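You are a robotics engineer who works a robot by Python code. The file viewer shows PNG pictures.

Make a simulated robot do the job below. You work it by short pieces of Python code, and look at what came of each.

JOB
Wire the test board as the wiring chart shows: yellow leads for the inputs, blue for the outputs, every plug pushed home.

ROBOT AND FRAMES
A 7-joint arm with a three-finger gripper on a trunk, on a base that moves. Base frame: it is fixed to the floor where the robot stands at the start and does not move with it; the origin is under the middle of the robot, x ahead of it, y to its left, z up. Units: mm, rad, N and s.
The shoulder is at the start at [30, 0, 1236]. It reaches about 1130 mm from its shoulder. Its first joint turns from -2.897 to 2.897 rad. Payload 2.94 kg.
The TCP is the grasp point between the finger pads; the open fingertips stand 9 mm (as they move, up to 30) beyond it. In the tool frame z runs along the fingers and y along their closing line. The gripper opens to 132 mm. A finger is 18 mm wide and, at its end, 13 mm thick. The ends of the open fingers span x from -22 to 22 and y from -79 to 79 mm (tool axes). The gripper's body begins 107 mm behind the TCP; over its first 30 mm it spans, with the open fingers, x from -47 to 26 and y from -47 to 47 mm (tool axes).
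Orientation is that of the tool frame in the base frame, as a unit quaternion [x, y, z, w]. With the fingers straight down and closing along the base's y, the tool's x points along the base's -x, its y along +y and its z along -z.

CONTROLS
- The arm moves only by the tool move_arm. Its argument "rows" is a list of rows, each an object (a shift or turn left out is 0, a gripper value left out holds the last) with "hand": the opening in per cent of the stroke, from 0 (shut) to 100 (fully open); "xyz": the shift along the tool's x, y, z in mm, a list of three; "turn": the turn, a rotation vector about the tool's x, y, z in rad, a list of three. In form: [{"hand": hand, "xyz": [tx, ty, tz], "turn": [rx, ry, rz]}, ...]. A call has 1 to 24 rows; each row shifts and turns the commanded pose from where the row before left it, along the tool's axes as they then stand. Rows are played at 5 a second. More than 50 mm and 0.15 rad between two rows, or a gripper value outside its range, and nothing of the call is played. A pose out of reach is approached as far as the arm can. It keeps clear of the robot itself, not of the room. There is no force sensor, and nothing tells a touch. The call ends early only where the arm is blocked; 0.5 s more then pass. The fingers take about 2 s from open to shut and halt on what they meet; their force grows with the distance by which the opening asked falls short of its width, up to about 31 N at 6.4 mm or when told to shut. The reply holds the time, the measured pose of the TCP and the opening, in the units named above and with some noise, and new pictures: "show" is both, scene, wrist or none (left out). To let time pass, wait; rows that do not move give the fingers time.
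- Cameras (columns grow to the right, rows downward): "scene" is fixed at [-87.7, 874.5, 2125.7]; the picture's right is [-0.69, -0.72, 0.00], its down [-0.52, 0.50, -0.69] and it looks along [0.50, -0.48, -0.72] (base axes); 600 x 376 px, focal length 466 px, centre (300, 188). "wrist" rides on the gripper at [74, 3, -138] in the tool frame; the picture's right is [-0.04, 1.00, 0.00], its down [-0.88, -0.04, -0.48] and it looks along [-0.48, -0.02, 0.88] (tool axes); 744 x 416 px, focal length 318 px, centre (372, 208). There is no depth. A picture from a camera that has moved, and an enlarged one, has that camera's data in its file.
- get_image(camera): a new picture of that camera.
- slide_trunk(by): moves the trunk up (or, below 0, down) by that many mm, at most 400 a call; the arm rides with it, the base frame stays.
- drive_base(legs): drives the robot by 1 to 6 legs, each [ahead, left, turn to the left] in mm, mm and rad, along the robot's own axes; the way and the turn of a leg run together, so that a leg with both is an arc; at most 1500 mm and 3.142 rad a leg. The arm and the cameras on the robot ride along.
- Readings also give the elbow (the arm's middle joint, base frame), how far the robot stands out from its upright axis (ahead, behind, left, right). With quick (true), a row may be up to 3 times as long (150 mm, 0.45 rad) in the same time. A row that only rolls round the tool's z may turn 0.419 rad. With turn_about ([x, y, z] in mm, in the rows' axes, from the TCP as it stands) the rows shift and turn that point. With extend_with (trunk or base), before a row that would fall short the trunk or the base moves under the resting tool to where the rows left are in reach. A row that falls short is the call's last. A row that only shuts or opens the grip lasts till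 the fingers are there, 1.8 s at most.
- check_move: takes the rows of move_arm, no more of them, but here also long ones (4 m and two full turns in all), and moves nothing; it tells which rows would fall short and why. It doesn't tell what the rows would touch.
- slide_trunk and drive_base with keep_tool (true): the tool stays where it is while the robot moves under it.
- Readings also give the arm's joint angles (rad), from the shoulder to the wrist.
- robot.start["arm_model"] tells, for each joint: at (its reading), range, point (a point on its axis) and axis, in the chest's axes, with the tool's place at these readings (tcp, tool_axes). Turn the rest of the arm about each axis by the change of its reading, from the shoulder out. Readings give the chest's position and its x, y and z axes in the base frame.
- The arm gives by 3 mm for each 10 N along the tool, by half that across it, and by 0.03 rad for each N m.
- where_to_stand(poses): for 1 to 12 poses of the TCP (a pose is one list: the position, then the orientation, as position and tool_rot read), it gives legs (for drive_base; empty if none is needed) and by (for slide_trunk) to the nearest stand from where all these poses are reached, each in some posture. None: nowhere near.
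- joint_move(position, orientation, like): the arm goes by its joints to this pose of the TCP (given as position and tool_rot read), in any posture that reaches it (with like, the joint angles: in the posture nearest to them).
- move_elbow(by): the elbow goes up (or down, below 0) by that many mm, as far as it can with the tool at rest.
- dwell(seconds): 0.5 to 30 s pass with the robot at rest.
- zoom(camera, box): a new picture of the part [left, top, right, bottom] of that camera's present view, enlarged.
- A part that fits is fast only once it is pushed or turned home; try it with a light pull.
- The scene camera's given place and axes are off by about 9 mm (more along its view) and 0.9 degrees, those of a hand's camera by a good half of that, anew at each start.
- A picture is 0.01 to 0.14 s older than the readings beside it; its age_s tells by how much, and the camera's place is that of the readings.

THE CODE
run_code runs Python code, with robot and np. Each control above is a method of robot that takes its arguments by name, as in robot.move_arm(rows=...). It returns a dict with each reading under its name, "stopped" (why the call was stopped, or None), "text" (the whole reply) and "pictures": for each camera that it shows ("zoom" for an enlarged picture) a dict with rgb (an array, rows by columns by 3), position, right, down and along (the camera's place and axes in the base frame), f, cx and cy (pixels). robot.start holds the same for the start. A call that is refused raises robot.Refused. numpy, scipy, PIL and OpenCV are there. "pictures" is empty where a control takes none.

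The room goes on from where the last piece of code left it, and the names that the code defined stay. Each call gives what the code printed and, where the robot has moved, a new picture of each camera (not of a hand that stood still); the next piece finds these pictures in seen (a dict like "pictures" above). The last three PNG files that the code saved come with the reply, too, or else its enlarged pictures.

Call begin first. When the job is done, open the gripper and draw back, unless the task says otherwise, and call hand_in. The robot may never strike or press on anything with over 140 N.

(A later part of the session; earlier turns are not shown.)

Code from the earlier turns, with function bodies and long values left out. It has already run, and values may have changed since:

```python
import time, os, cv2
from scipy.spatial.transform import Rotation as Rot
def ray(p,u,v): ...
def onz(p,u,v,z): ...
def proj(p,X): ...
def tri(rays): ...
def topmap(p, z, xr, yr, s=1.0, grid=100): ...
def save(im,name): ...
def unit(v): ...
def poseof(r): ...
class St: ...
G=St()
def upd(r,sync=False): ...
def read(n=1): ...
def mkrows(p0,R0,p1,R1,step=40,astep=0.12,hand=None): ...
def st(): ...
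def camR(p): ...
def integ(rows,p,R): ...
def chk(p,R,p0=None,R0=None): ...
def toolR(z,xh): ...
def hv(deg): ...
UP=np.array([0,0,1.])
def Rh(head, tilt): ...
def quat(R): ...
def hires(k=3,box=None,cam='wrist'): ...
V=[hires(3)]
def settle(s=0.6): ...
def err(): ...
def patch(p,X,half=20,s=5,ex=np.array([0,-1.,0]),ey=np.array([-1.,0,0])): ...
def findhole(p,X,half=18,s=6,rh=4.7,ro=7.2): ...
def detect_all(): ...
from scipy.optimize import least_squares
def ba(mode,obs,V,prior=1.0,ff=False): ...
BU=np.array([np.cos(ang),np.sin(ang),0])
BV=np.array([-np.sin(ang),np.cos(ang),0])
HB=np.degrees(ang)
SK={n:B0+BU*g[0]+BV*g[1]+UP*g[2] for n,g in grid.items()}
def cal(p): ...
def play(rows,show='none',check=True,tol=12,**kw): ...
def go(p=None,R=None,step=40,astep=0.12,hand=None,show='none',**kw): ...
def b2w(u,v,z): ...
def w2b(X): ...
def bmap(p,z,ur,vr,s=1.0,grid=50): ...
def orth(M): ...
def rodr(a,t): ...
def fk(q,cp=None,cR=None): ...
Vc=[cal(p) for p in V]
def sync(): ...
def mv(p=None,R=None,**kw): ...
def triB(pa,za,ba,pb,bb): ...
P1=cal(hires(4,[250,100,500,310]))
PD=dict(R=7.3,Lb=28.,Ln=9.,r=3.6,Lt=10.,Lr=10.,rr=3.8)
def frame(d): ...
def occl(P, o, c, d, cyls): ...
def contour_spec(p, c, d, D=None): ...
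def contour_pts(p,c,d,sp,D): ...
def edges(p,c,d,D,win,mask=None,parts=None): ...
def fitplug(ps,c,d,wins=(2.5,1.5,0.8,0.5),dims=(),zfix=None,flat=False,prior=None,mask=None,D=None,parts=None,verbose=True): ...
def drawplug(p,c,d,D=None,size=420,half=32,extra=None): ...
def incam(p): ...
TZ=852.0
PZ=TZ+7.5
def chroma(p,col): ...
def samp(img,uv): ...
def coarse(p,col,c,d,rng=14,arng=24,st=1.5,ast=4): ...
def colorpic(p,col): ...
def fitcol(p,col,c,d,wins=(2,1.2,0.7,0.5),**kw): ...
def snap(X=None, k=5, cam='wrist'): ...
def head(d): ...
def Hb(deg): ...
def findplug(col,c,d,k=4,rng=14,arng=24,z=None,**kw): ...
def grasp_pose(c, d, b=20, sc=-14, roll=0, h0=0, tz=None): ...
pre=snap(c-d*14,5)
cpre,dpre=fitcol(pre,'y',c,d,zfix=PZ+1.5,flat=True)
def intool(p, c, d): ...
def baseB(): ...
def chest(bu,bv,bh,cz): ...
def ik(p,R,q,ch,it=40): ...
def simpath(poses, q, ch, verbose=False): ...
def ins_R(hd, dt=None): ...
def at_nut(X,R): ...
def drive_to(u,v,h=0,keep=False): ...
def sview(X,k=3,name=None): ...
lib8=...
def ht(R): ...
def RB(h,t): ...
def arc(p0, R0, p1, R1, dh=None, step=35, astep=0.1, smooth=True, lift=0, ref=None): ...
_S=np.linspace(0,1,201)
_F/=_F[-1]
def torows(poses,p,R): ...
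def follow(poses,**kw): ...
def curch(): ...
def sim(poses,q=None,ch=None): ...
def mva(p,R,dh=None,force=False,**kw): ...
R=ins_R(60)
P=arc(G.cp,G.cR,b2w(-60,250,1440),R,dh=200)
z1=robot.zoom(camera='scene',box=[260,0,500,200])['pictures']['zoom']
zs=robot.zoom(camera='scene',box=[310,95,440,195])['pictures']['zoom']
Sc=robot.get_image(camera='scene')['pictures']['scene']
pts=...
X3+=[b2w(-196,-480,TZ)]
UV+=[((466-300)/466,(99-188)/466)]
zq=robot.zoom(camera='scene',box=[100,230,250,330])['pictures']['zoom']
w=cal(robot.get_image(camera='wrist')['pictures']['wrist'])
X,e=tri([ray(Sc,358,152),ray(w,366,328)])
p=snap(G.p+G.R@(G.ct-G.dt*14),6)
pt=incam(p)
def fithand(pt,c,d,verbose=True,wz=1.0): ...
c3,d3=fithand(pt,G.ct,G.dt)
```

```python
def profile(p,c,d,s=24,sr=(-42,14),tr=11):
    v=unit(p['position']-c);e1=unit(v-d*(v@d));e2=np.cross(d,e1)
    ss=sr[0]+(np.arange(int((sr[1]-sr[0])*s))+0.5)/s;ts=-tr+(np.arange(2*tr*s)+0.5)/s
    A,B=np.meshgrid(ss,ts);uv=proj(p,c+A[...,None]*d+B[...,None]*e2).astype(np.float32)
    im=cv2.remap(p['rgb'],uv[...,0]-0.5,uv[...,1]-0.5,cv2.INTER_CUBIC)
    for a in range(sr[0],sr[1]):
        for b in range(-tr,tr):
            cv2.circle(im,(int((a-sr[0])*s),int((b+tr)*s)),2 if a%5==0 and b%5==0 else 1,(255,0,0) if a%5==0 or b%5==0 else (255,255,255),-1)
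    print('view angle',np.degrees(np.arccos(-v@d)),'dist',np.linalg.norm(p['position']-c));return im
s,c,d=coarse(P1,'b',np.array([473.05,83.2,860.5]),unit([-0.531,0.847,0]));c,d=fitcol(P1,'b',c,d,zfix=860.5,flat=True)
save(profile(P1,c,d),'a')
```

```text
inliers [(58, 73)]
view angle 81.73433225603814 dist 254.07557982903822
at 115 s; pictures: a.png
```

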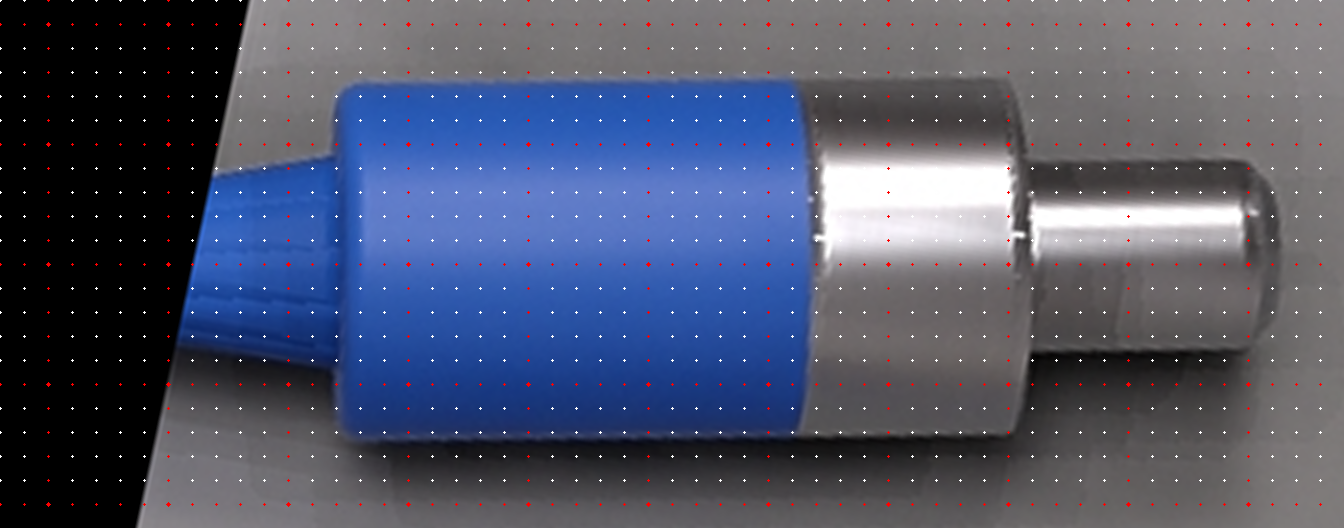

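```python
PD.update(R=7.47,Lb=27.8,Ln=9.05,r=4.0,Lt=11.)
def contour_pts(p,c,d,sp,D):
    o=p['position'];v=o-c;v=v-d*(v@d);dist=np.linalg.norm(v);e1=v/dist;e2=np.cross(d,e1);P=[];T=[]
    for k,part,t,a in sp:
        if k=='sil':
            r,s=(D['R'],-t*D['Lb']) if part=='body' else (D['r'],t*D['Lt'])
            ca=r/dist;P.append(c+d*s+r*(ca*e1+a*np.sqrt(1-ca*ca)*e2));T.append(d)
        else:
            r,s={'ring':(D['R'],-D['Ln']),'front':(D['R']-0.1,-0.1),'rear':(D['R']-0.3,-D['Lb']+0.35),'end':(D['r']-0.25,D['Lt']-0.55)}[part]
            P.append(c+d*s+r*(np.cos(a)*e1+np.sin(a)*e2));T.append(-np.sin(a)*e1+np.cos(a)*e2)
    return np.array(P),np.array(T)
def contour_spec(p,c,d,D=None):
    D=D or PD;sp=[]
    for sd in(1,-1):
        for t in np.linspace(0.06,0.93,22): sp.append(('sil','body',t,sd))
        for t in np.linspace(0.08,0.85,12): sp.append(('sil','tip',t,sd))
    for a in np.linspace(0,2*np.pi,48,endpoint=False): sp+= [('cir','ring',0,a),('cir','front',0,a),('cir','rear',0,a)]
    for a in np.linspace(0,2*np.pi,32,endpoint=False): sp.append(('cir','end',0,a))
    P,T=contour_pts(p,c,d,sp,D);o=p['position']
    keep=~occl(P,o,c,d,[(-D['Lb']+1,-0.3,D['R']-0.15),(0,D['Lt']-1.5,D['r']-0.15),(-D['Lb']-D['Lr'],-D['Lb'],D['rr']+0.9)])
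    for i,w in enumerate(sp):
        if w[0]=='cir':
            rad=unit(P[i]-c-d*((P[i]-c)@d));vw=unit(o-P[i]);side=rad@vw
            if w[1]=='ring': keep[i]&=side>0.25
            else:
                face=(d@vw)*(-1 if w[1]=='rear' else 1)
                keep[i]&=(side>0.2 and face<0) or (side<-0.2 and face>0)
    return [w for w,k in zip(sp,keep) if k]
ims=[]
for wz in (1,0.01):
    c3,d3=fithand(pt,G.ct,G.dt,wz=wz);print(c3,d3);ims.append(drawplug(pt,c3,d3,size=450,half=20))
c4,d4=fitplug([pre],cpre,dpre,wins=(0.8,0.5,0.4))[:2];print(c4,d4,cpre,dpre,intool(pre,c4,d4));ims.append(drawplug(pre,c4,d4,size=450,half=20))
c4,d4=fitcol(pre,'y',cpre,dpre);print(c4,d4)
save(np.hstack(ims),'a')
```

```text
inliers [(57, 113)]
[-11.719   1.791  32.892] [-0.939  0.052  0.34 ]
inliers [(56, 113)]
[-11.618   1.793  32.647] [-0.94   0.054  0.337]
inliers [(105, 113)]
[546.093 553.781 860.744] [0.77  0.638 0.005] [545.744 553.501 860.98 ] [ 0.77   0.638 -0.002] (array([-11.951,   1.009,  33.374]), array([-0.94 ,  0.014,  0.34 ]))
inliers [(60, 71)]
[544.179 552.277 862.016] [ 0.77   0.635 -0.06 ]
at 115 s; pictures: a.png
```

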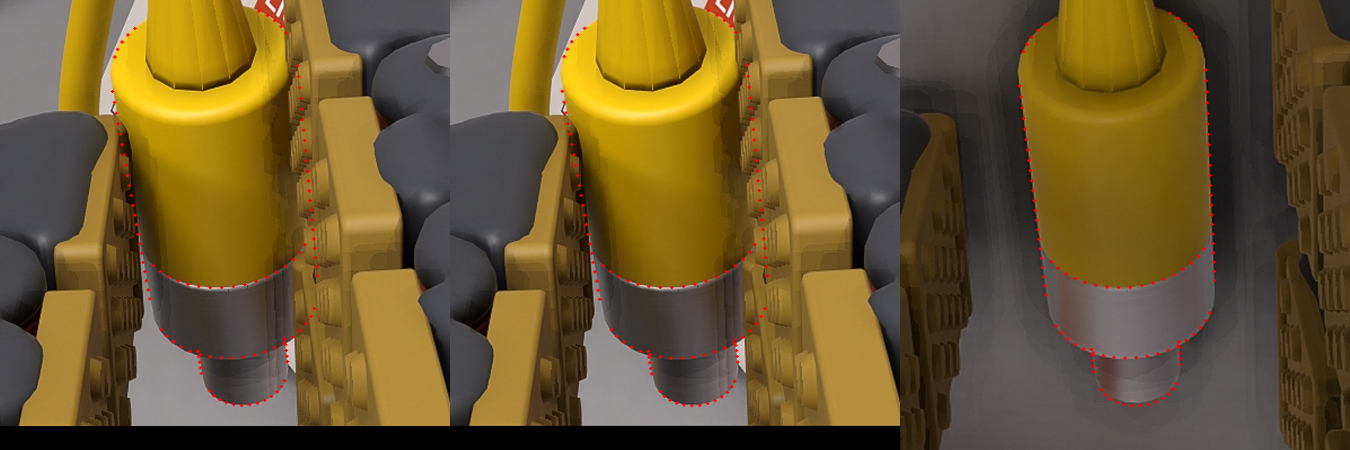

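```python
X3=[SK[n] for n in pts]+[b2w(129,779.5,874.7),b2w(197,793,853)]
UV=[((u-zs['cx'])/zs['f'],(v-zs['cy'])/zs['f']) for u,v in pts.values()]+[((u-zq['cx'])/zq['f'],(v-zq['cy'])/zq['f']) for u,v in[(497,117),(425,103)]]
def f(x):
    R=camR(zs)@Rot.from_rotvec(x[3:]).as_matrix();q=(np.array(X3)-zs['position']-x[:3])@R
    return np.r_[((q[:,:2]/q[:,2:]-np.array(UV))*2000).ravel(),x[:3]/8,x[3:]/0.015]
s=least_squares(f,np.zeros(6),x_scale=[1,1,1,.001,.001,.001]);G.soff=s.x;print(s.x,f(s.x)[:-6].std())
def cals(p):
    q=dict(p);R=camR(p)@Rot.from_rotvec(G.soff[3:]).as_matrix();q['position']=p['position']+G.soff[:3];q['right'],q['down'],q['along']=R.T;return q
def snap(X=None,k=5,cam='wrist'):
    cf=cal if cam=='wrist' else cals
    base=cf(robot.get_image(camera=cam)['pictures'][cam]);H,Wd=base['rgb'].shape[:2]
    if X is None: return base
    u,v=proj(base,X);w,h=Wd/k/2,H/k/2;u=min(max(u,w),Wd-w);v=min(max(v,h),H-h)
    z=robot.zoom(camera=cam,box=[float(u-w),float(v-h),float(u+w),float(v+h)])['pictures']['zoom']
    z['tp']=G.p.copy();z['tR']=G.R.copy();return cf(z)
G.ct,G.dt=fithand(pt,G.ct,G.dt)
R=ins_R(60);ims=[]
mva(at_nut(b2w(130,240,1290),R),R,step=20);settle(2)
mva(at_nut(b2w(130,240,1185),R),R,step=15);settle(1.5);ims.append(sview(b2w(80,200,1000),2.5))
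mva(at_nut(b2w(95,185,1115),R),R,step=15);settle(0.5);ims.append(sview(b2w(80,200,1000),2.5))
save(np.hstack(ims),'a');st()
```

```text
[ 4.197 -4.022 -9.081 -0.011 -0.006 -0.003] 0.9993235575032344
inliers [(57, 113)]
sim miss 0.0 margin 0.63 jump 0.25 min|q6| 0.94 end [-0.014  0.065  0.506  1.667  1.61   0.944  1.044]
sim miss 0.0 margin 0.84 jump 0.07 min|q6| 0.94 end [-0.015  0.202  0.534  1.727  1.77   0.97   0.769]
sim miss 0.0 margin 0.75 jump 0.03 min|q6| 0.98 end [0.1   0.267 0.57  1.813 1.778 1.071 0.569]
t 128.7 p [ 780.  -150.5 1136.3] z [ 0.281  0.895 -0.345] x [0.15  0.314 0.937] open 13.9 q [0.096 0.204 0.656 1.768 1.775 1.058 0.583] elb [459.1, -423.6, 1569.6] base [191.2, -458.6, 0.221] trunk [-302.0, 238.0]
at 129 s; pictures: scene, wrist, a.png
```

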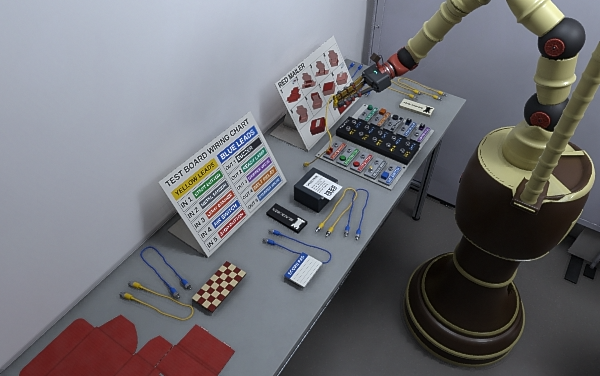

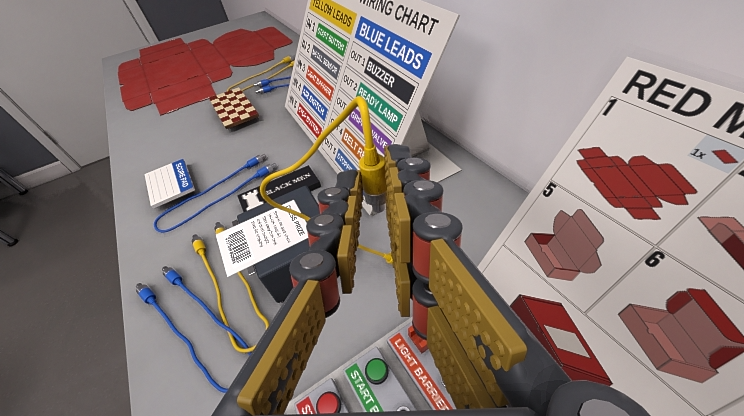

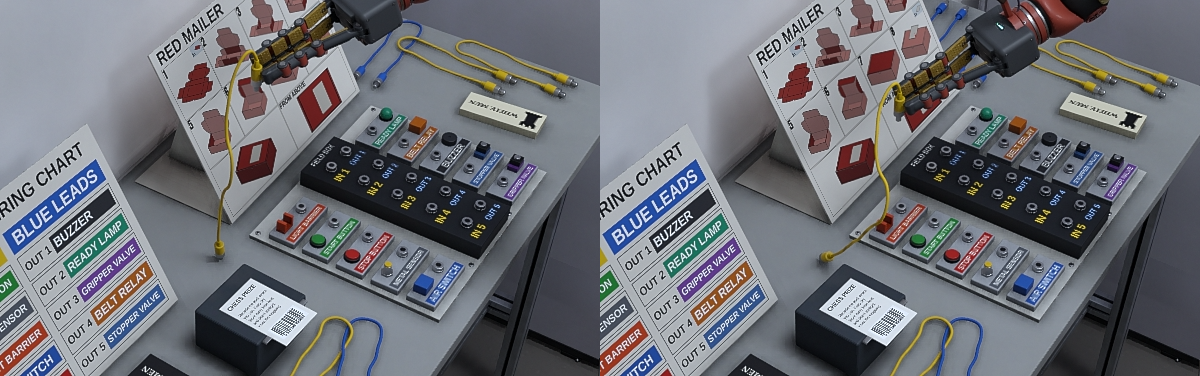

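```python
ims=[]
mva(at_nut(b2w(50,105,1030),R),R,step=15);settle(0.5);ims.append(sview(b2w(60,160,950),3))
mva(at_nut(SK['IN3']+UP*56,R),R,step=15);settle(1);ims.append(sview(b2w(60,160,950),3))
save(np.hstack(ims),'a');st()
p=snap(SK['IN3'],3);save(p['rgb'],'b')
```

```text
sim miss 0.0 margin 0.71 jump 0.08 min|q6| 1.07 end [0.283 0.412 0.589 1.853 1.699 1.174 0.359]
sim miss 0.0 margin 0.70 jump 0.16 min|q6| 1.17 end [0.489 0.584 0.584 1.843 1.557 1.225 0.195]
t 136.9 p [ 721.7 -328.2  976.6] z [ 0.278  0.899 -0.34 ] x [0.156 0.307 0.939] open 13.9 q [0.49  0.454 0.822 1.691 1.543 1.225 0.239] elb [534.8, -540.6, 1470.5] base [191.2, -458.6, 0.221] trunk [-307.0, 233.0]
at 137 s; pictures: scene, wrist, a.png, b.png
```

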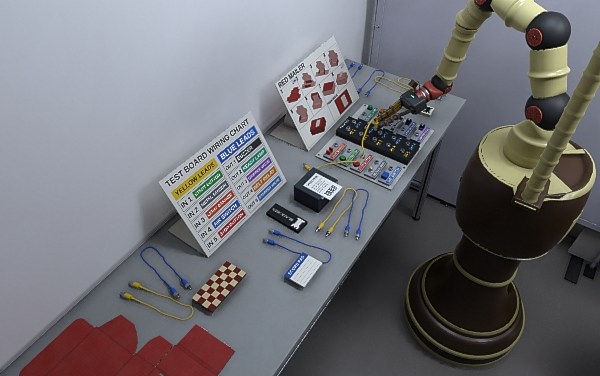

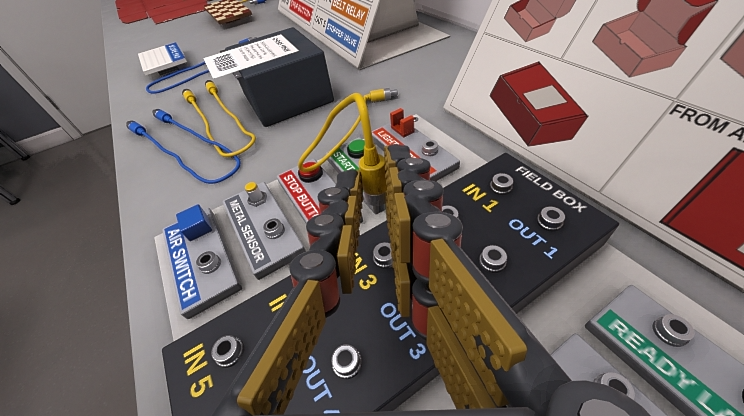

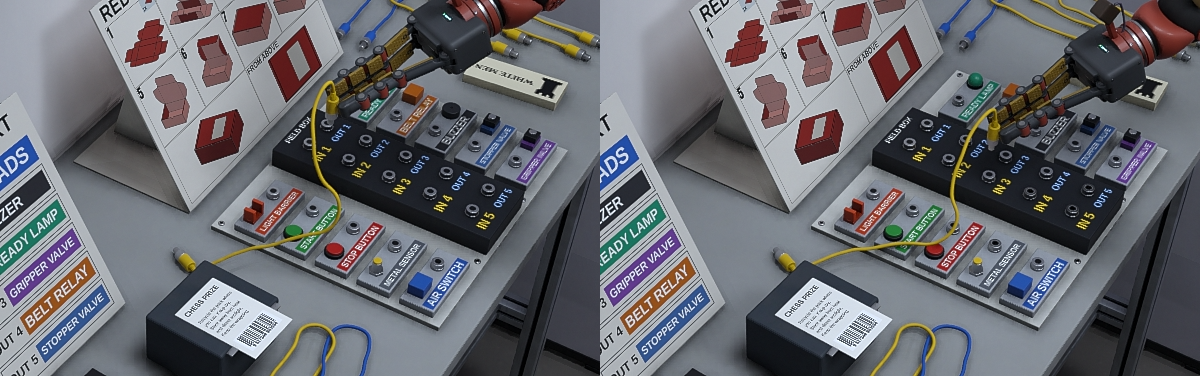

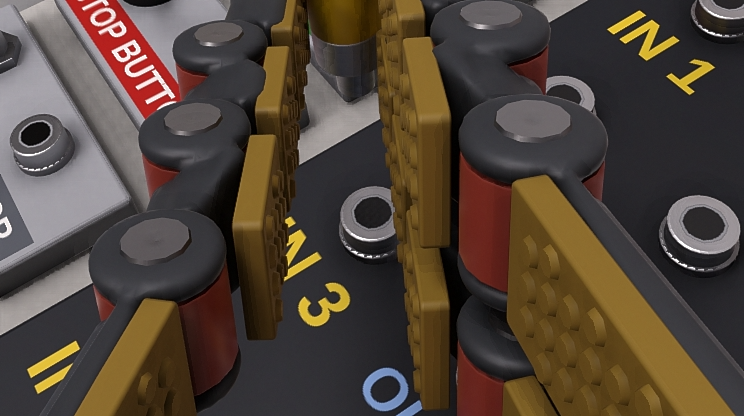

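```python
lib9=r'''
G.filled=set()
def locate(p,verbose=True,half=9):
    # corrects the picture's camera against the empty sockets
    H,Wd=p['rgb'].shape[:2];ob=[]
    for n,X in SK.items():
        if n in G.filled: continue
        if (X-p['position'])@p['along']<50: continue
        uv=proj(p,X)
        if not(30<uv[0]<Wd-30 and 30<uv[1]<H-30): continue
        uv2,sc,r,res,im=findhole(p,X,half=half+3)
        if sc>48 and res<0.13 and 4.1<r<4.95 and np.linalg.norm(onz(p,*uv2,X[2])-X)<6: ob.append((n,uv2))
    R0=camR(p);ctr=G.p+G.R@G.ct
    def cam(x):
        dR=Rot.from_rotvec(x[3:]/1000).as_matrix();return ctr+dR@(p['position']-ctr)+x[:3],dR@R0
    def f(x):
        o,R=cam(x);res=[]
        for n,uv in ob:
            q=R.T@(SK[n]-o);res+=list((np.array([p['cx']+p['f']*q[0]/q[2],p['cy']+p['f']*q[1]/q[2]])-uv)*q[2]/p['f']/0.1)
        return np.r_[res,x[:3]/1.5,x[3:]/4]
    if not ob: print('no sockets seen');return p,np.zeros(6),[]
    s=least_squares(f,np.zeros(6),loss='soft_l1');o,R=cam(s.x);q=dict(p);q['position']=o;q['right'],q['down'],q['along']=R.T
    if verbose: print('locate',[n for n,_ in ob],'corr',s.x,'rms mm %.2f'%(f(s.x)[:-6].std()*0.1))
    return q,s.x,ob
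def tool2w(p,c,d):
    T=incam(p);M=camR(p)@camR(T).T;return p['position']+M@(c-T['position']),M@d
def ring(X,r,n=40): return [X+r*np.array([np.cos(a),np.sin(a),0]) for a in np.linspace(0,2*np.pi,n,endpoint=False)]
def refit(verbose=False,wz=1.0):
    p=snap(G.p+G.R@(G.ct-G.dt*9),5);pt=incam(p);c,d=fithand(pt,G.ct,G.dt,verbose=True,wz=wz)
    print('in hand',c,d,'moved',c-G.ct);return p,c,d
def measure(n,loc=True,k=2.5,keep=True,wz=1.0):
    if loc:
        big=cal(hires(k,[37,40,707,416]) if k>2 else hires(k));q,x,ob=locate(big);G.big=q
        G.corr=(q['position']-big['position'],camR(q)@camR(big).T)
    p,c,d=refit(wz=wz)
    if keep: G.ct,G.dt=c,d
    p=dict(p);p['position']=p['position']+G.corr[0];p['right'],p['down'],p['along']=(G.corr[1]@camR(p)).T
    cw,dw=tool2w(p,c,d);tip=cw+dw*11;e=tip-SK[n];G.cw,G.dw=cw,dw
    print('tip-socket uvz',np.array([e@BU,e@BV,e[2]]),'nut above top %.2f'%(cw[2]-SK[n][2]),'lean deg',np.degrees([dw@BU,dw@BV]))
    G.im=drawplug(p,cw,dw,size=450,half=26,extra=ring(SK[n],4.4)+ring(SK[n],7.2));return e
def align(n,h,step=10):
    # pin end to h above the socket top, plug upright, by the last measurement
    sync();dR=Rot.align_vectors([-UP],[G.dw])[0].as_matrix();R=dR@G.R
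    cw2=SK[n]+UP*(h+11);p=G.p+(cw2-G.cw)+G.R@G.ct-R@G.ct
    go(p,R,step=step);settle(0.8)
'''
exec(lib9)
e=measure('IN3');ims=[G.im]
align('IN3',12);e=measure('IN3');ims.append(G.im)
save(np.hstack(ims),'a');save(sview(SK['IN3']+G.R[:,2]*-70,4),'b')
```

```text
locate ['IN1', 'OUT1', 'LIGHT', 'READY', 'OUT2', 'IN3', 'OUT4', 'METAL', 'IN5', 'AIR'] corr [ 0.131  1.099  0.557 -2.652 -1.181 -0.975] rms mm 0.02
inliers [(51, 113)]
in hand [-11.758   1.874  32.844] [-0.94   0.058  0.336] moved [-0.04   0.083 -0.048]
tip-socket uvz [ 1.026  1.333 44.9  ] nut above top 55.90 lean deg [ 0.137 -0.375]
locate ['OUT1', 'IN2', 'OUT2', 'BELT', 'OUT4', 'IN5'] corr [ 0.416  2.85   3.199  0.001  0.613 -0.809] rms mm 0.02
inliers [(54, 113)]
in hand [-11.781   1.931  32.837] [-0.941  0.061  0.333] moved [-0.022  0.057 -0.007]
tip-socket uvz [-0.235  0.646 12.651] nut above top 23.65 lean deg [ 0.137 -0.479]
at 139 s; pictures: scene, wrist, a.png, b.png
```

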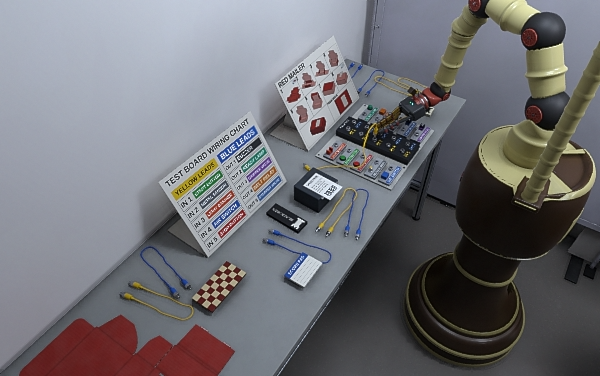

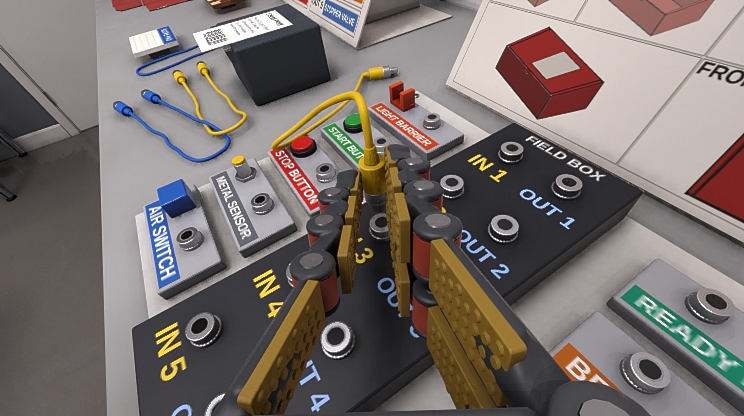

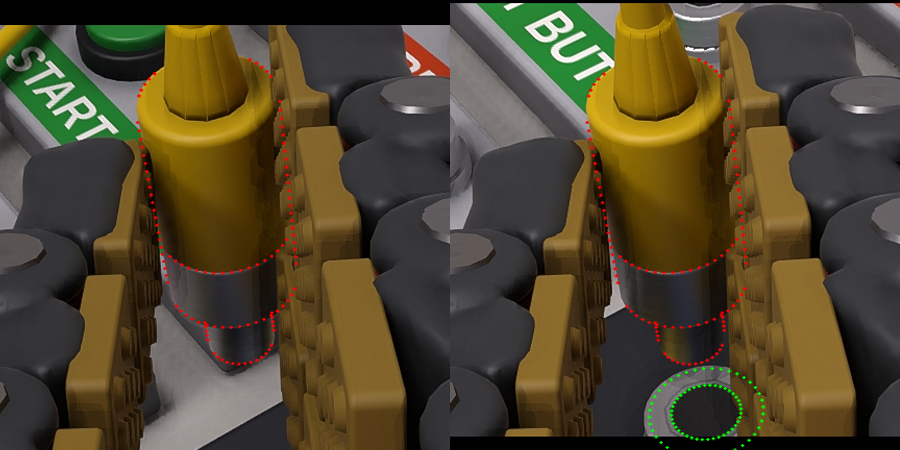

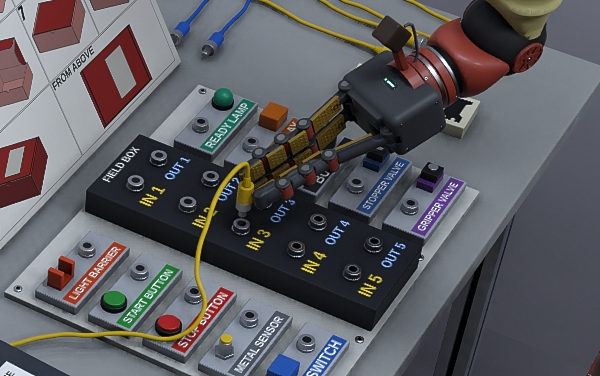

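```python
for nm,a,b in [('gripvalve',(642,388),(470/.6,178/.6)),('stopper',(661,557),(512/.6,274/.6)),('lamp',(727,1000),(624/.6,513/.6)),('belt',(671,835),(567/.6,430/.6)),('start',(1567,825),(1107/.6,261/.6))]:
    X,e=tri([ray(Vc[0],*a),ray(Vc[5],*b)]);print(nm,w2b(X),e)
print('air',w2b(tri([ray(Vc[0],1631,310),ray(cal(V[0]) and G.big,*(np.array([163,183])-[37,40])*2.5)])[0]))
pe=G.p+(SK['IN3']-G.cw)
for t in[(-47,-47,-107),(-47,47,-107),(-47,0,-137),(-22,7,30),(-22,20,30)]: print(t,w2b(pe+G.R@np.array(t)))
align('IN3',2);e=measure('IN3');ims=[G.im]
save(np.hstack([G.im[:376],sview(SK['IN3'],6)]),'a')
```

```text
gripvalve [-119.16  -165.369  899.059] [0.14026111657477905, 0.14026111657493032]
stopper [ -59.945 -164.557  900.908] [0.3237291941868596, 0.3237291941871457]
lamp [ 107.778 -157.716  904.127] [0.09339163642345383, 0.09339163642332683]
belt [  41.368 -170.073  906.481] [0.2826685934221, 0.28266859342219136]
start [ 53.336 158.16  897.288] [0.6616087912747058, 0.661608791274623]
air [-126.173  179.094  893.102]
(-47, -47, -107) [-115.471  -77.181  914.297]
(-47, 47, -107) [ -35.124 -125.672  908.921]
(-47, 0, -137) [ -89.4   -125.912  921.687]
(-22, 7, 30) [  0.59   13.285 888.687]
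(-22, 20, 30) [ 11.702   6.579 887.944]
locate ['IN1', 'OUT1', 'LIGHT', 'IN2', 'OUT2', 'START', 'BELT', 'STOP', 'METAL', 'IN5', 'AIR'] corr [-0.444  1.739  1.035 -1.436 -2.082 -0.537] rms mm 0.01
inliers [(61, 113)]
in hand [-11.766   1.867  32.839] [-0.941  0.059  0.332] moved [ 0.015 -0.064  0.002]
tip-socket uvz [ 0.292 -0.043  2.537] nut above top 13.54 lean deg [0.083 0.303]
at 141 s; pictures: scene, wrist, a.png
```

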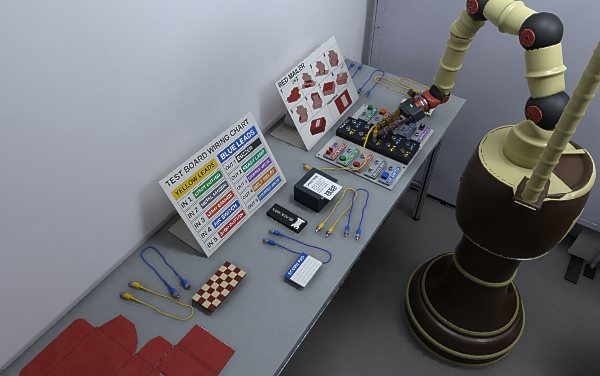

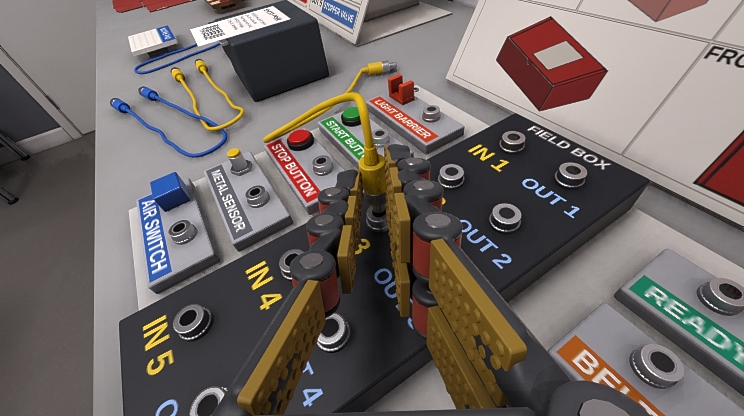

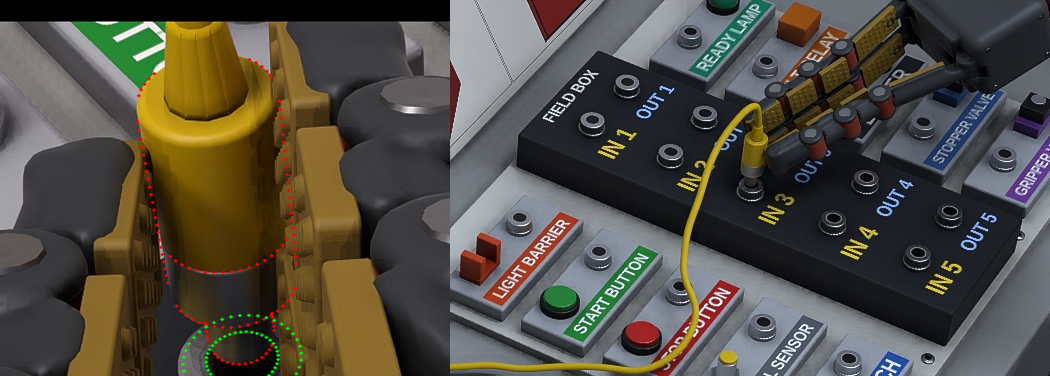

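```python
Vl=[locate(p,False)[0] for p in Vc[:6]]
def planeh(ps,u,v,zs,half=14):
    out=[]
    for z in zs:
        ims=[patch(p,b2w(u,v,z),half,4).astype(np.float32).mean(2) for p in ps];ims=[(i-i.mean())/i.std() for i in ims]
        out.append(np.mean([(ims[0]*i).mean() for i in ims[1:]]))
    j=int(np.argmax(out));return zs[j],round(float(out[j]),3)
zs_=np.arange(845,900,0.25)
print('box',planeh([Vl[0],Vl[2],Vl[3],Vl[1]],37,-24,zs_,10),planeh([Vl[0],Vl[2],Vl[3],Vl[1]],-23,24,zs_,10))
print('device',planeh([Vl[0],Vl[4],Vl[5]],-22,-118,zs_,8),planeh([Vl[0],Vl[2],Vl[5]],38,118,zs_,8))
print('plate corner',w2b(tri([ray(Vl[0],688,1071),ray(Vl[5],612/0.6,563/0.6)])[0]))
for t in[(-22,7.5,30),(-22,20,30),(-47,47,-107)]: print(t,w2b(SK['IN3']+G.R@(np.array(t)-G.ct)))
```

```text
box (np.float64(891.0), 0.992) (np.float64(890.75), 0.991)
device (np.float64(873.0), 0.988) (np.float64(873.0), 0.986)
plate corner [ 160.922 -196.872  865.852]
(-22, 7.5, 30) [  1.223  16.211 891.148]
(-22, 20, 30) [ 11.902   9.761 890.364]
(-47, 47, -107) [ -35.046 -122.669  909.891]
at 141 s; pictures: none, as the robot has not moved
```

```python
sync();ims=[];z0=G.cw[2]-SK['IN3'][2];cz0=G.cp[2]
lat=SK['IN3']-(G.cw+G.dw*11);lat[2]=0
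for i,dz in enumerate((4.5,3,3,2,2)):
    go(G.cp-UP*dz+(lat if i==0 else 0),step=2);settle(0.6)
    print('commanded nut height %.1f'%(z0+G.cp[2]-cz0),'meas-cmd',G.p-G.cp)
    e=measure('IN3',k=2);ims.append(cv2.resize(G.im,(280,280),interpolation=cv2.INTER_AREA))
    if G.cw[2]-SK['IN3'][2]-(z0+G.cp[2]-cz0)>2.0: break
save(np.hstack(ims),'a');save(sview(SK['IN3'],6),'b')
```

```text
commanded nut height 9.0 meas-cmd [ 0.994  0.423 -0.5  ]
locate ['IN1', 'OUT1', 'LIGHT', 'IN2', 'OUT2', 'START', 'BELT', 'STOP', 'METAL', 'IN5', 'AIR'] corr [-0.446  3.409  1.33  -1.133 -1.404  0.168] rms mm 0.01
inliers [(44, 113)]
in hand [-11.994   1.644  32.684] [-0.942  0.05   0.331] moved [-0.227 -0.224 -0.155]
tip-socket uvz [ 0.199  0.182 -1.7  ] nut above top 9.30 lean deg [-0.377  0.654]
commanded nut height 6.0 meas-cmd [ 1.594 -0.677  0.3  ]
locate ['IN1', 'OUT1', 'IN2', 'OUT2', 'START', 'BELT', 'STOP', 'IN4', 'METAL', 'IN5', 'OUT5', 'AIR'] corr [-0.167  2.381  2.197  0.169 -1.922 -0.801] rms mm 0.02
inliers [(36, 113)]
in hand [-12.307   2.291  32.446] [-0.944  0.072  0.323] moved [-0.314  0.647 -0.238]
tip-socket uvz [ 0.673 -0.674 -4.402] nut above top 6.60 lean deg [ 0.547 -0.23 ]
commanded nut height 3.0 meas-cmd [ 0.094 -1.077  1.6  ]
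locate ['IN1', 'OUT1', 'LIGHT', 'IN2', 'OUT2', 'START', 'BELT', 'STOP', 'IN4', 'METAL', 'IN5', 'OUT5', 'AIR'] corr [-1.357  2.781  0.717 -0.391 -1.757  1.011] rms mm 0.01
inliers [(39, 113)]
in hand [-11.953   2.222  32.595] [-0.942  0.083  0.326] moved [ 0.354 -0.068  0.149]
tip-socket uvz [ 0.894 -0.394 -5.676] nut above top 5.32 lean deg [ 1.457 -0.244]
at 145 s; pictures: scene, wrist, a.png, b.png
```

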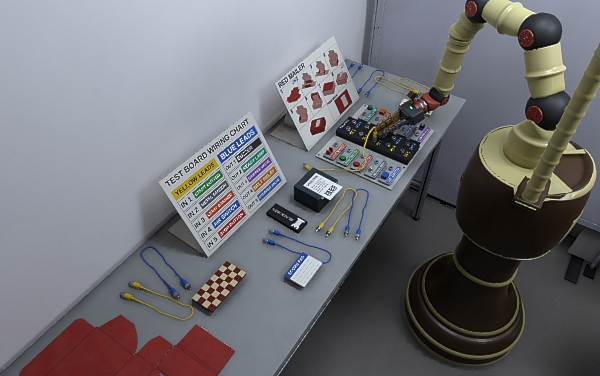

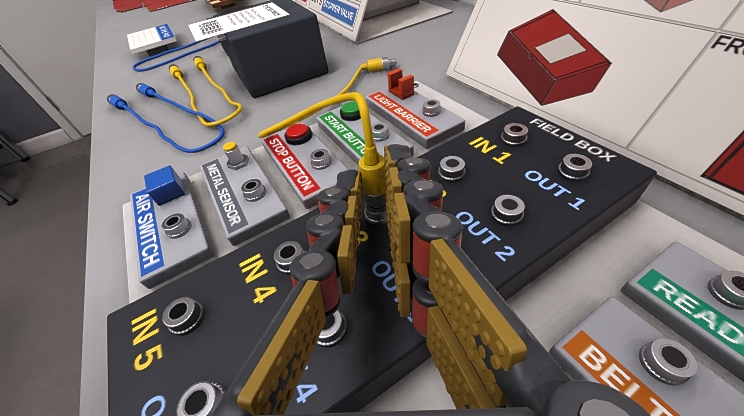

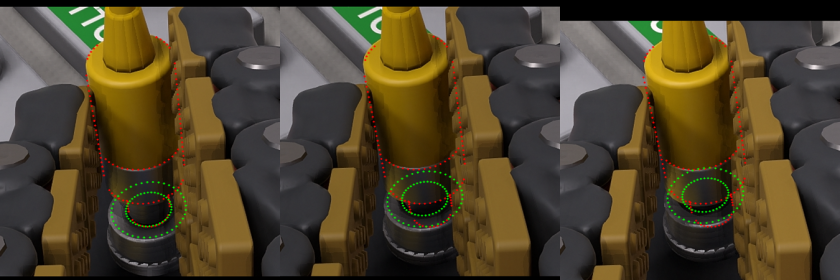

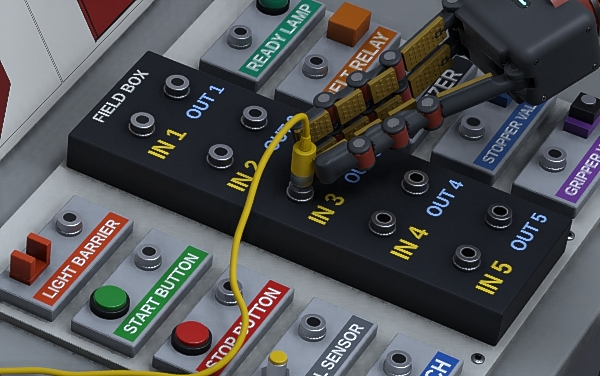

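```python
def fithand(pt,c,d,verbose=True,wz=1.0):
    c0,d0=c.copy(),d.copy();v=unit(c0-pt['position']);n=unit(np.cross(d0,[0,1,0]))
    def mk(pp,P,E):
        q=P-c0;s=q@d0
        m=(s>-0.5)|(abs(q[:,1])<6.3)
        if G.inside: m&=(s<0.3)&(abs(q[:,1])<6.3)
        return m*1.0
    def pr(c2,d2): return [(c2-c0)@v/0.15*wz,d2@n/0.004*wz]
    return fitplug([pt],c,d,wins=(1.2,0.8,0.5,0.4),mask=mk,prior=pr,verbose=verbose)[:2]
G.inside=True;G.ct,G.dt=np.array([-11.77,1.87,32.84]),unit([-0.941,0.059,0.332])
ims=[]
for i in range(6):
    go(G.cp-UP*1.5,step=2);settle(0.6)
    hc=z0+G.cp[2]-cz0
    print('commanded nut height %.1f'%hc,'meas-cmd',G.p-G.cp,G.r['opening'])
    e=measure('IN3',k=2);ims.append(cv2.resize(G.im,(330,330),interpolation=cv2.INTER_AREA))
    h=G.cw[2]-SK['IN3'][2]
    if h-hc>6.0 or h<0.4: break
save(np.hstack(ims[-4:]),'a');save(sview(SK['IN3'],6),'b')
```

```text
commanded nut height 1.5 meas-cmd [ 1.394 -0.177  0.3  ] 13.9
locate ['IN1', 'OUT1', 'LIGHT', 'IN2', 'OUT2', 'START', 'BELT', 'STOP', 'IN4', 'METAL', 'IN5', 'OUT5', 'AIR'] corr [ 0.093  1.637  0.979 -0.491 -1.848 -0.553] rms mm 0.02
inliers [(25, 113)]
in hand [-12.052   1.202  32.652] [-0.944  0.028  0.329] moved [-0.282 -0.668 -0.188]
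tip-socket uvz [-0.529  0.438 -7.924] nut above top 3.07 lean deg [-1.251  1.407]
commanded nut height 0.0 meas-cmd [-1.406 -0.577  1.7  ] 13.9
locate ['IN1', 'OUT1', 'LIGHT', 'IN2', 'OUT2', 'START', 'BELT', 'STOP', 'IN4', 'METAL', 'IN5', 'OUT5', 'AIR'] corr [ 0.997  1.527  1.507 -1.176 -1.25  -1.076] rms mm 0.02
inliers [(24, 113)]
in hand [-12.054   0.924  32.657] [-0.945  0.011  0.328] moved [-0.002 -0.279  0.004]
tip-socket uvz [-0.962  0.654 -8.88 ] nut above top 2.11 lean deg [-2.11   1.887]
commanded nut height -1.5 meas-cmd [ 0.794 -1.077  1.7  ] 13.9
locate ['IN1', 'OUT1', 'LIGHT', 'IN2', 'OUT2', 'START', 'BELT', 'STOP', 'IN4', 'METAL', 'IN5', 'OUT5', 'AIR'] corr [-0.823  2.29   1.332  0.339 -0.916  1.045] rms mm 0.02
inliers [(25, 113)]
in hand [-12.052   1.077  32.642] [-0.945  0.02   0.327] moved [ 0.002  0.153 -0.014]
tip-socket uvz [-0.774  0.489 -9.981] nut above top 1.01 lean deg [-1.607  1.708]
commanded nut height -3.0 meas-cmd [ 0.694 -1.577  2.8  ] 13.9
locate ['IN1', 'OUT1', 'LIGHT', 'IN2', 'OUT2', 'START', 'BELT', 'STOP', 'IN4', 'METAL', 'IN5', 'OUT5', 'AIR'] corr [-0.194  1.906  0.974  0.196 -2.472  0.551] rms mm 0.02
inliers [(27, 113)]
in hand [-12.014   1.279  32.636] [-0.946  0.029  0.323] moved [ 0.038  0.202 -0.007]
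tip-socket uvz [ -0.618   0.009 -10.16 ] nut above top 0.83 lean deg [-1.056  1.54 ]
commanded nut height -4.5 meas-cmd [-0.106 -1.677  3.3  ] 13.7
locate ['IN1', 'OUT1', 'LIGHT', 'IN2', 'OUT2', 'START', 'BELT', 'STOP', 'IN4', 'METAL', 'IN5', 'OUT5', 'AIR'] corr [-0.271  1.633  1.26  -0.736 -2.316 -1.223] rms mm 0.01
inliers [(32, 113)]
in hand [-11.862   1.464  32.673] [-0.947  0.028  0.319] moved [0.152 0.185 0.037]
tip-socket uvz [ -0.728  -0.472 -10.315] nut above top 0.68 lean deg [-1.137  1.508]
commanded nut height -6.0 meas-cmd [-0.306 -1.677  4.5  ] 13.7
locate ['IN1', 'OUT1', 'LIGHT', 'IN2', 'OUT2', 'START', 'BELT', 'STOP', 'IN4', 'METAL', 'IN5', 'OUT5', 'AIR'] corr [-0.136  1.915  1.417 -1.533 -1.622  0.527] rms mm 0.02
inliers [(35, 113)]
in hand [-11.611   1.499  32.758] [-0.949  0.033  0.315] moved [0.251 0.035 0.086]
tip-socket uvz [ -0.643  -0.499 -10.401] nut above top 0.59 lean deg [-0.917  1.32 ]
at 151 s; pictures: scene, wrist, a.png, b.png
```

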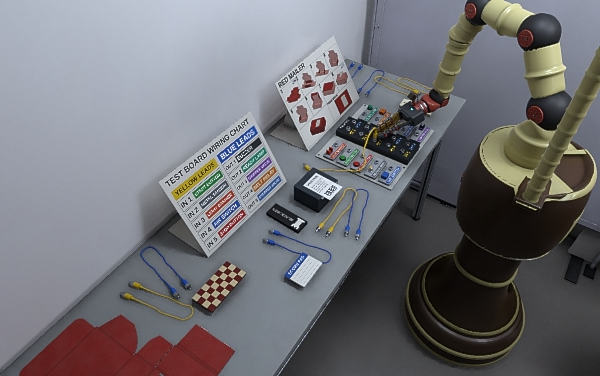

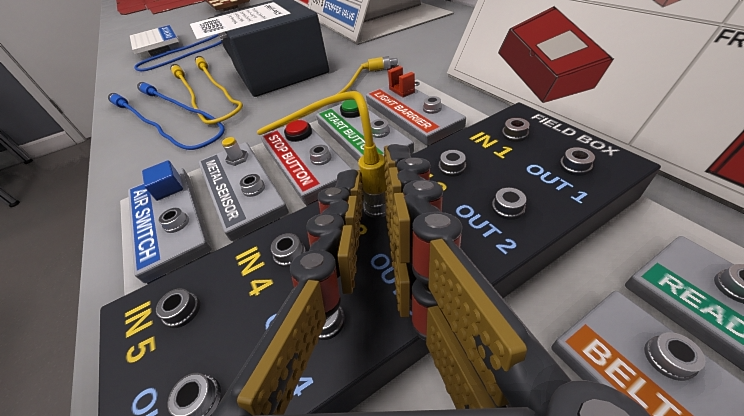

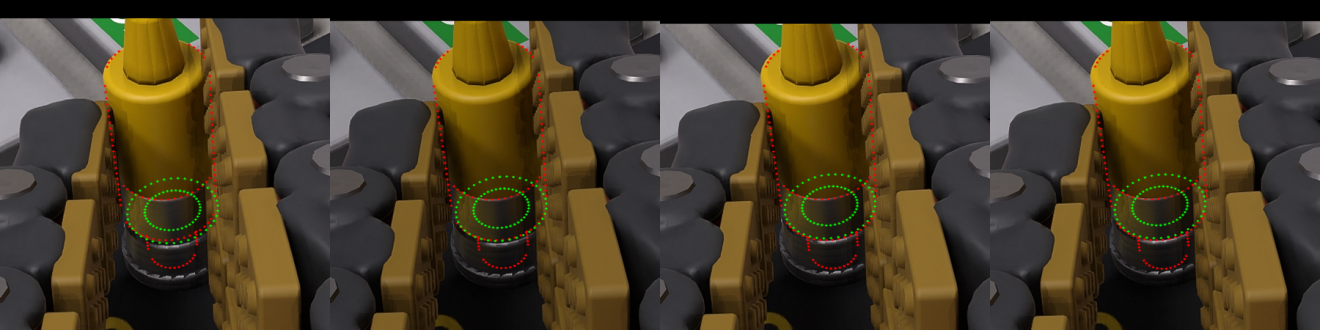

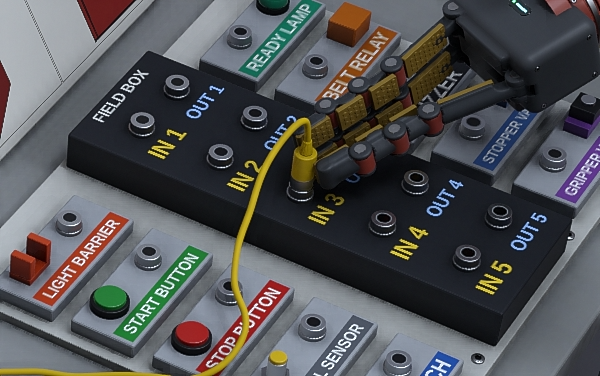

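```python
def seat(n,p=None,ingrip=True,k=2,loc=True,h0=0.3,free=False):
    # height of the collar over the socket top, the plug taken to be on the socket's axis
    if loc:
        big=cal(hires(k));q,x,ob=locate(big,False);G.big=q;G.corr=(q['position']-big['position'],camR(q)@camR(big).T)
    p=dict(snap(SK[n]+UP*12,5));p['position']=p['position']+G.corr[0];p['right'],p['down'],p['along']=(G.corr[1]@camR(p)).T
    c0=SK[n]+UP*h0;y=G.R[:,1]
    def mk(pp,P,E):
        q=P-c0;m=q[:,2]>(-0.3 if free else 5)
        if ingrip: m&=abs(q@y)<6.3
        return m*1.0
    def pr(c2,d2):
        t=c2+d2*5-SK[n];return [t[0]/0.03,t[1]/0.03,d2[0]/0.01,d2[1]/0.01]
    c,d,_=fitplug([p],c0,-UP,wins=(2.0,1.2,0.8,0.5,0.4),mask=mk,prior=pr,parts=('body','ring','rear','front'),verbose=False)
    G.im=drawplug(p,c,d,size=450,half=24);G.ps=p
    print(n,'collar gap %.2f'%(c[2]-SK[n][2]),'lean',np.degrees([d@BU,d@BV]));return c[2]-SK[n][2]
ims=[]
seat('IN3');ims.append(G.im)
go(G.cp+UP*6,step=2);settle(0.6);print(G.p-G.cp);seat('IN3');ims.append(G.im)
go(G.cp+UP*1.7,step=2);settle(0.6);print(G.p-G.cp);seat('IN3');ims.append(G.im)
save(np.hstack(ims),'a')
```

```text
IN3 collar gap -0.26 lean [-0.371  0.206]
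[ 0.194 -1.277 -1.1  ]
IN3 collar gap 0.12 lean [-0.379  0.202]
[ 0.194 -1.077 -2.6  ]
IN3 collar gap 0.30 lean [-0.366  0.179]
at 153 s; pictures: scene, wrist, a.png
```

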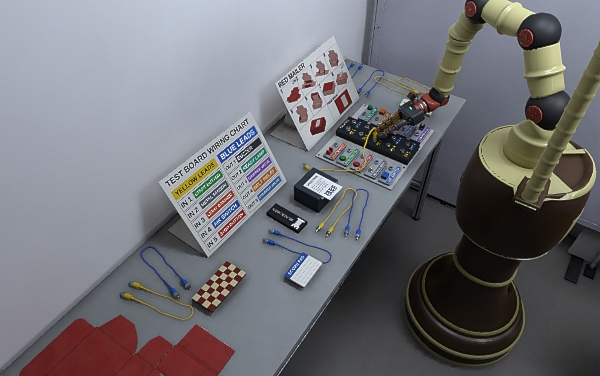

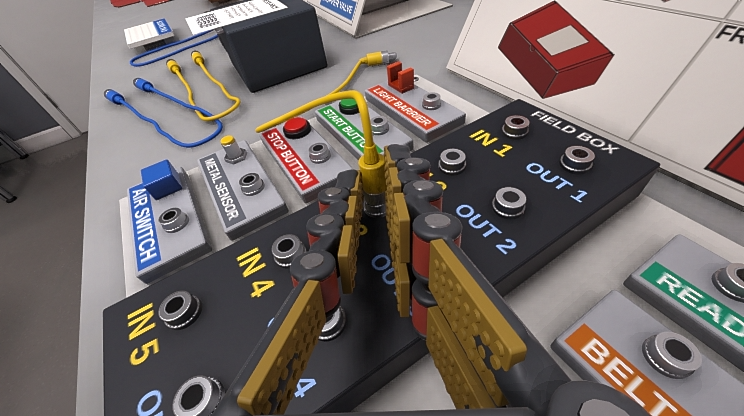

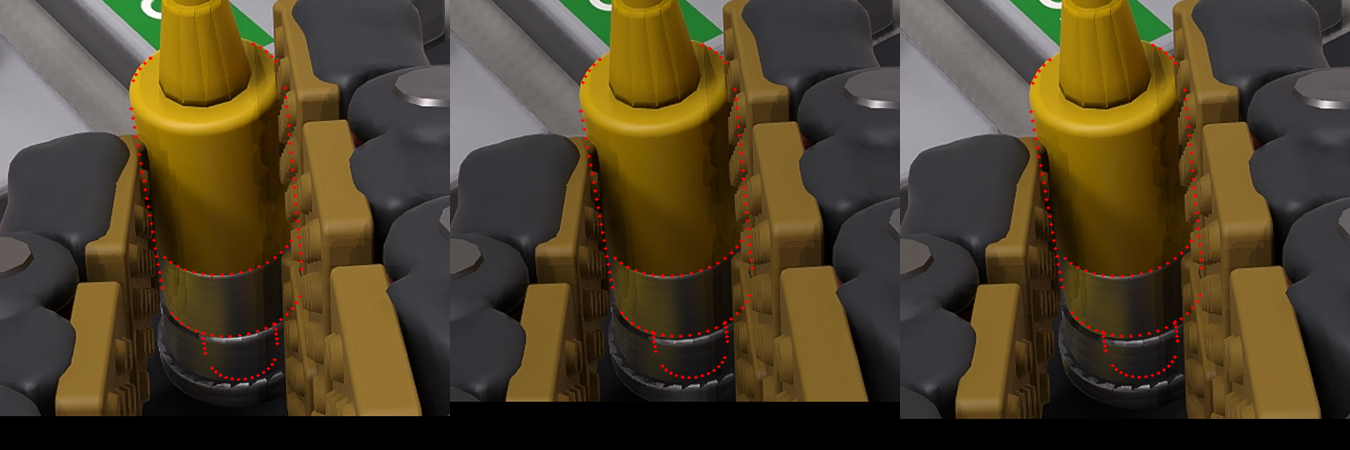

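```python
go(G.cp-UP*6.2,step=2);settle(0.5);go(G.cp+UP*3.3,step=2);settle(0.5);print(G.p-G.cp)
play([{'hand':19}]);settle(0.5)
go(G.cp-G.R[:,2]*25+UP*8,step=10);settle(0.6)
G.filled.add('IN3');G.inside=False
seat('IN3',ingrip=False,free=True);ims=[G.im]
go(G.cp-G.R[:,2]*40+UP*90,step=25);settle(0.6)
save(np.hstack([ims[0][:376],sview(b2w(40,150,900),3)]),'a');st()
```

```text
[ 0.494 -1.177 -0.   ]
IN3 collar gap 0.08 lean [-0.905  0.322]
t 161.2 p [ 702.8 -387.7 1037.4] z [ 0.272  0.904 -0.329] x [0.159 0.295 0.942] open 25.0 q [0.632 0.326 0.782 1.763 1.368 1.281 0.342] elb [488.5, -568.0, 1511.9] base [191.2, -458.6, 0.221] trunk [-300.0, 240.0]
at 161 s; pictures: scene, wrist, a.png
```

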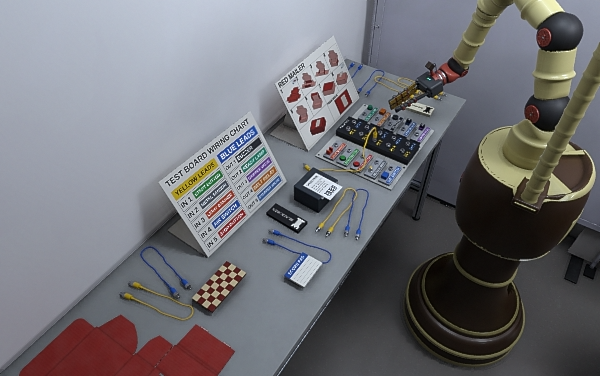

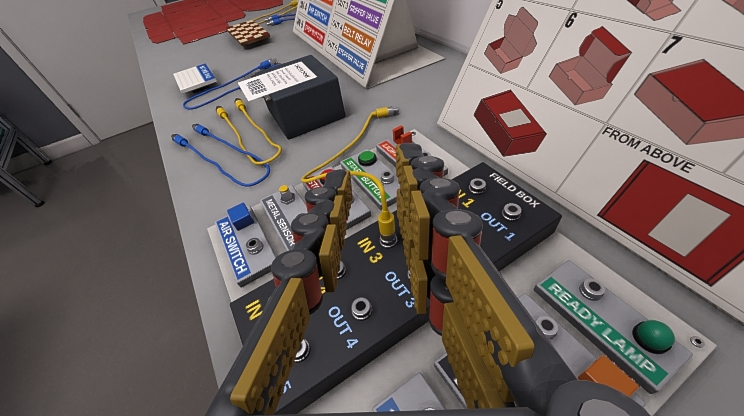

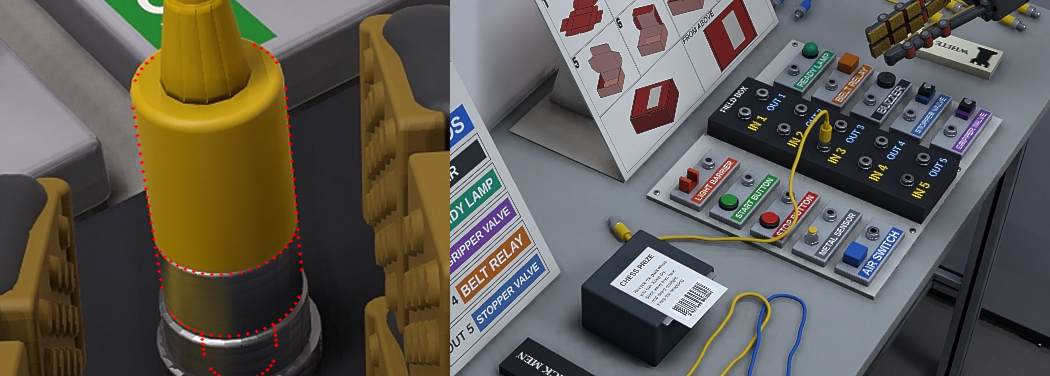

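```python
def scenefind(col,u,v,h,rng=24,arng=60,z=None):
    z=PZ+1 if z is None else z
    c=b2w(u,v,z);p=snap(c,6,'scene');s,c,d=coarse(p,col,c,Hb(h),rng,arng,2,6);print('scene',round(float(s),2),w2b(c),'head %.0f'%(head(d)-HB));G.im=drawplug(p,c,d,size=300,half=50);return c,d
PZ=860.7;TZ=853.2;ZT=28.8
c,d=scenefind('y',150,280,0);save(G.im,'a')
def branches(p,R,ch=None):
    ch=ch or curch();out=[]
    w=ch[1].T@(p-R[:,2]*268-ch[0]);j1=-np.arctan2(w[1],w[0])
    for j5,j6 in[(0,0.8),(1.5,0.8),(-1.5,0.8),(0,-0.8),(1.5,-0.8),(-1.5,-0.8),(2.6,0.8),(-2.6,0.8),(2.6,-0.8),(-2.6,-0.8)]:
        for j7 in(-2,0,2):
            q,e=ik(p,R,[j1,0.5,0.5,1.6,j5,j6,j7],ch,40)
            if e<1 and not any(np.abs(q-o).max()<0.3 for o in out): out.append(q)
    return out
gp,gR=grasp_pose(c,d,sc=-15.5)
G.ct,G.dt=np.array([-14.5,1.8,34.]),unit([-0.94,0.055,0.34])
for q in branches(gp+UP*60,gR):
    print(q)
    for hd in(-25,-45):
        R=ins_R(hd);P=arc(gp+UP*60,gR,gp+UP*150,gR)+arc(gp+UP*150,gR,at_nut(SK['LIGHT']+UP*120,R),R,dh=150)+arc(at_nut(SK['LIGHT']+UP*120,R),R,at_nut(SK['LIGHT'],R),R)
        sim(P,q)
sync();sim(arc(G.cp,G.cR,gp+UP*200,gR,dh=120))
```

```text
scene 1.04 [169.043 266.131 861.7  ] head -30
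[-0.513  0.744  0.341  1.291 -0.512  0.645  1.43 ]
sim miss 0.0 margin 0.60 jump 0.14 min|q6| 0.66 end [-0.559  0.802  0.531  1.715 -2.117  1.175 -0.025]
sim miss 0.0 margin 0.49 jump 0.14 min|q6| 0.66 end [-0.627  0.911  0.438  1.513 -1.625  1.194 -0.239]
[-0.514  0.751  0.327  1.302  2.628 -0.643 -1.71 ]
sim miss 273.6 margin 0.01 jump 0.14 min|q6| 0.66 end [-0.559  0.829  0.481  1.748  1.021 -1.18  -2.992]
sim miss 257.5 margin 0.01 jump 0.14 min|q6| 0.66 end [-0.627  0.957  0.345  1.574  1.511 -1.195 -2.992]
sim miss 0.0 margin 0.70 jump 0.18 min|q6| 0.84 end [-0.513  0.561  0.326  1.276 -0.407  0.837  1.289]
at 161 s; pictures: a.png
```

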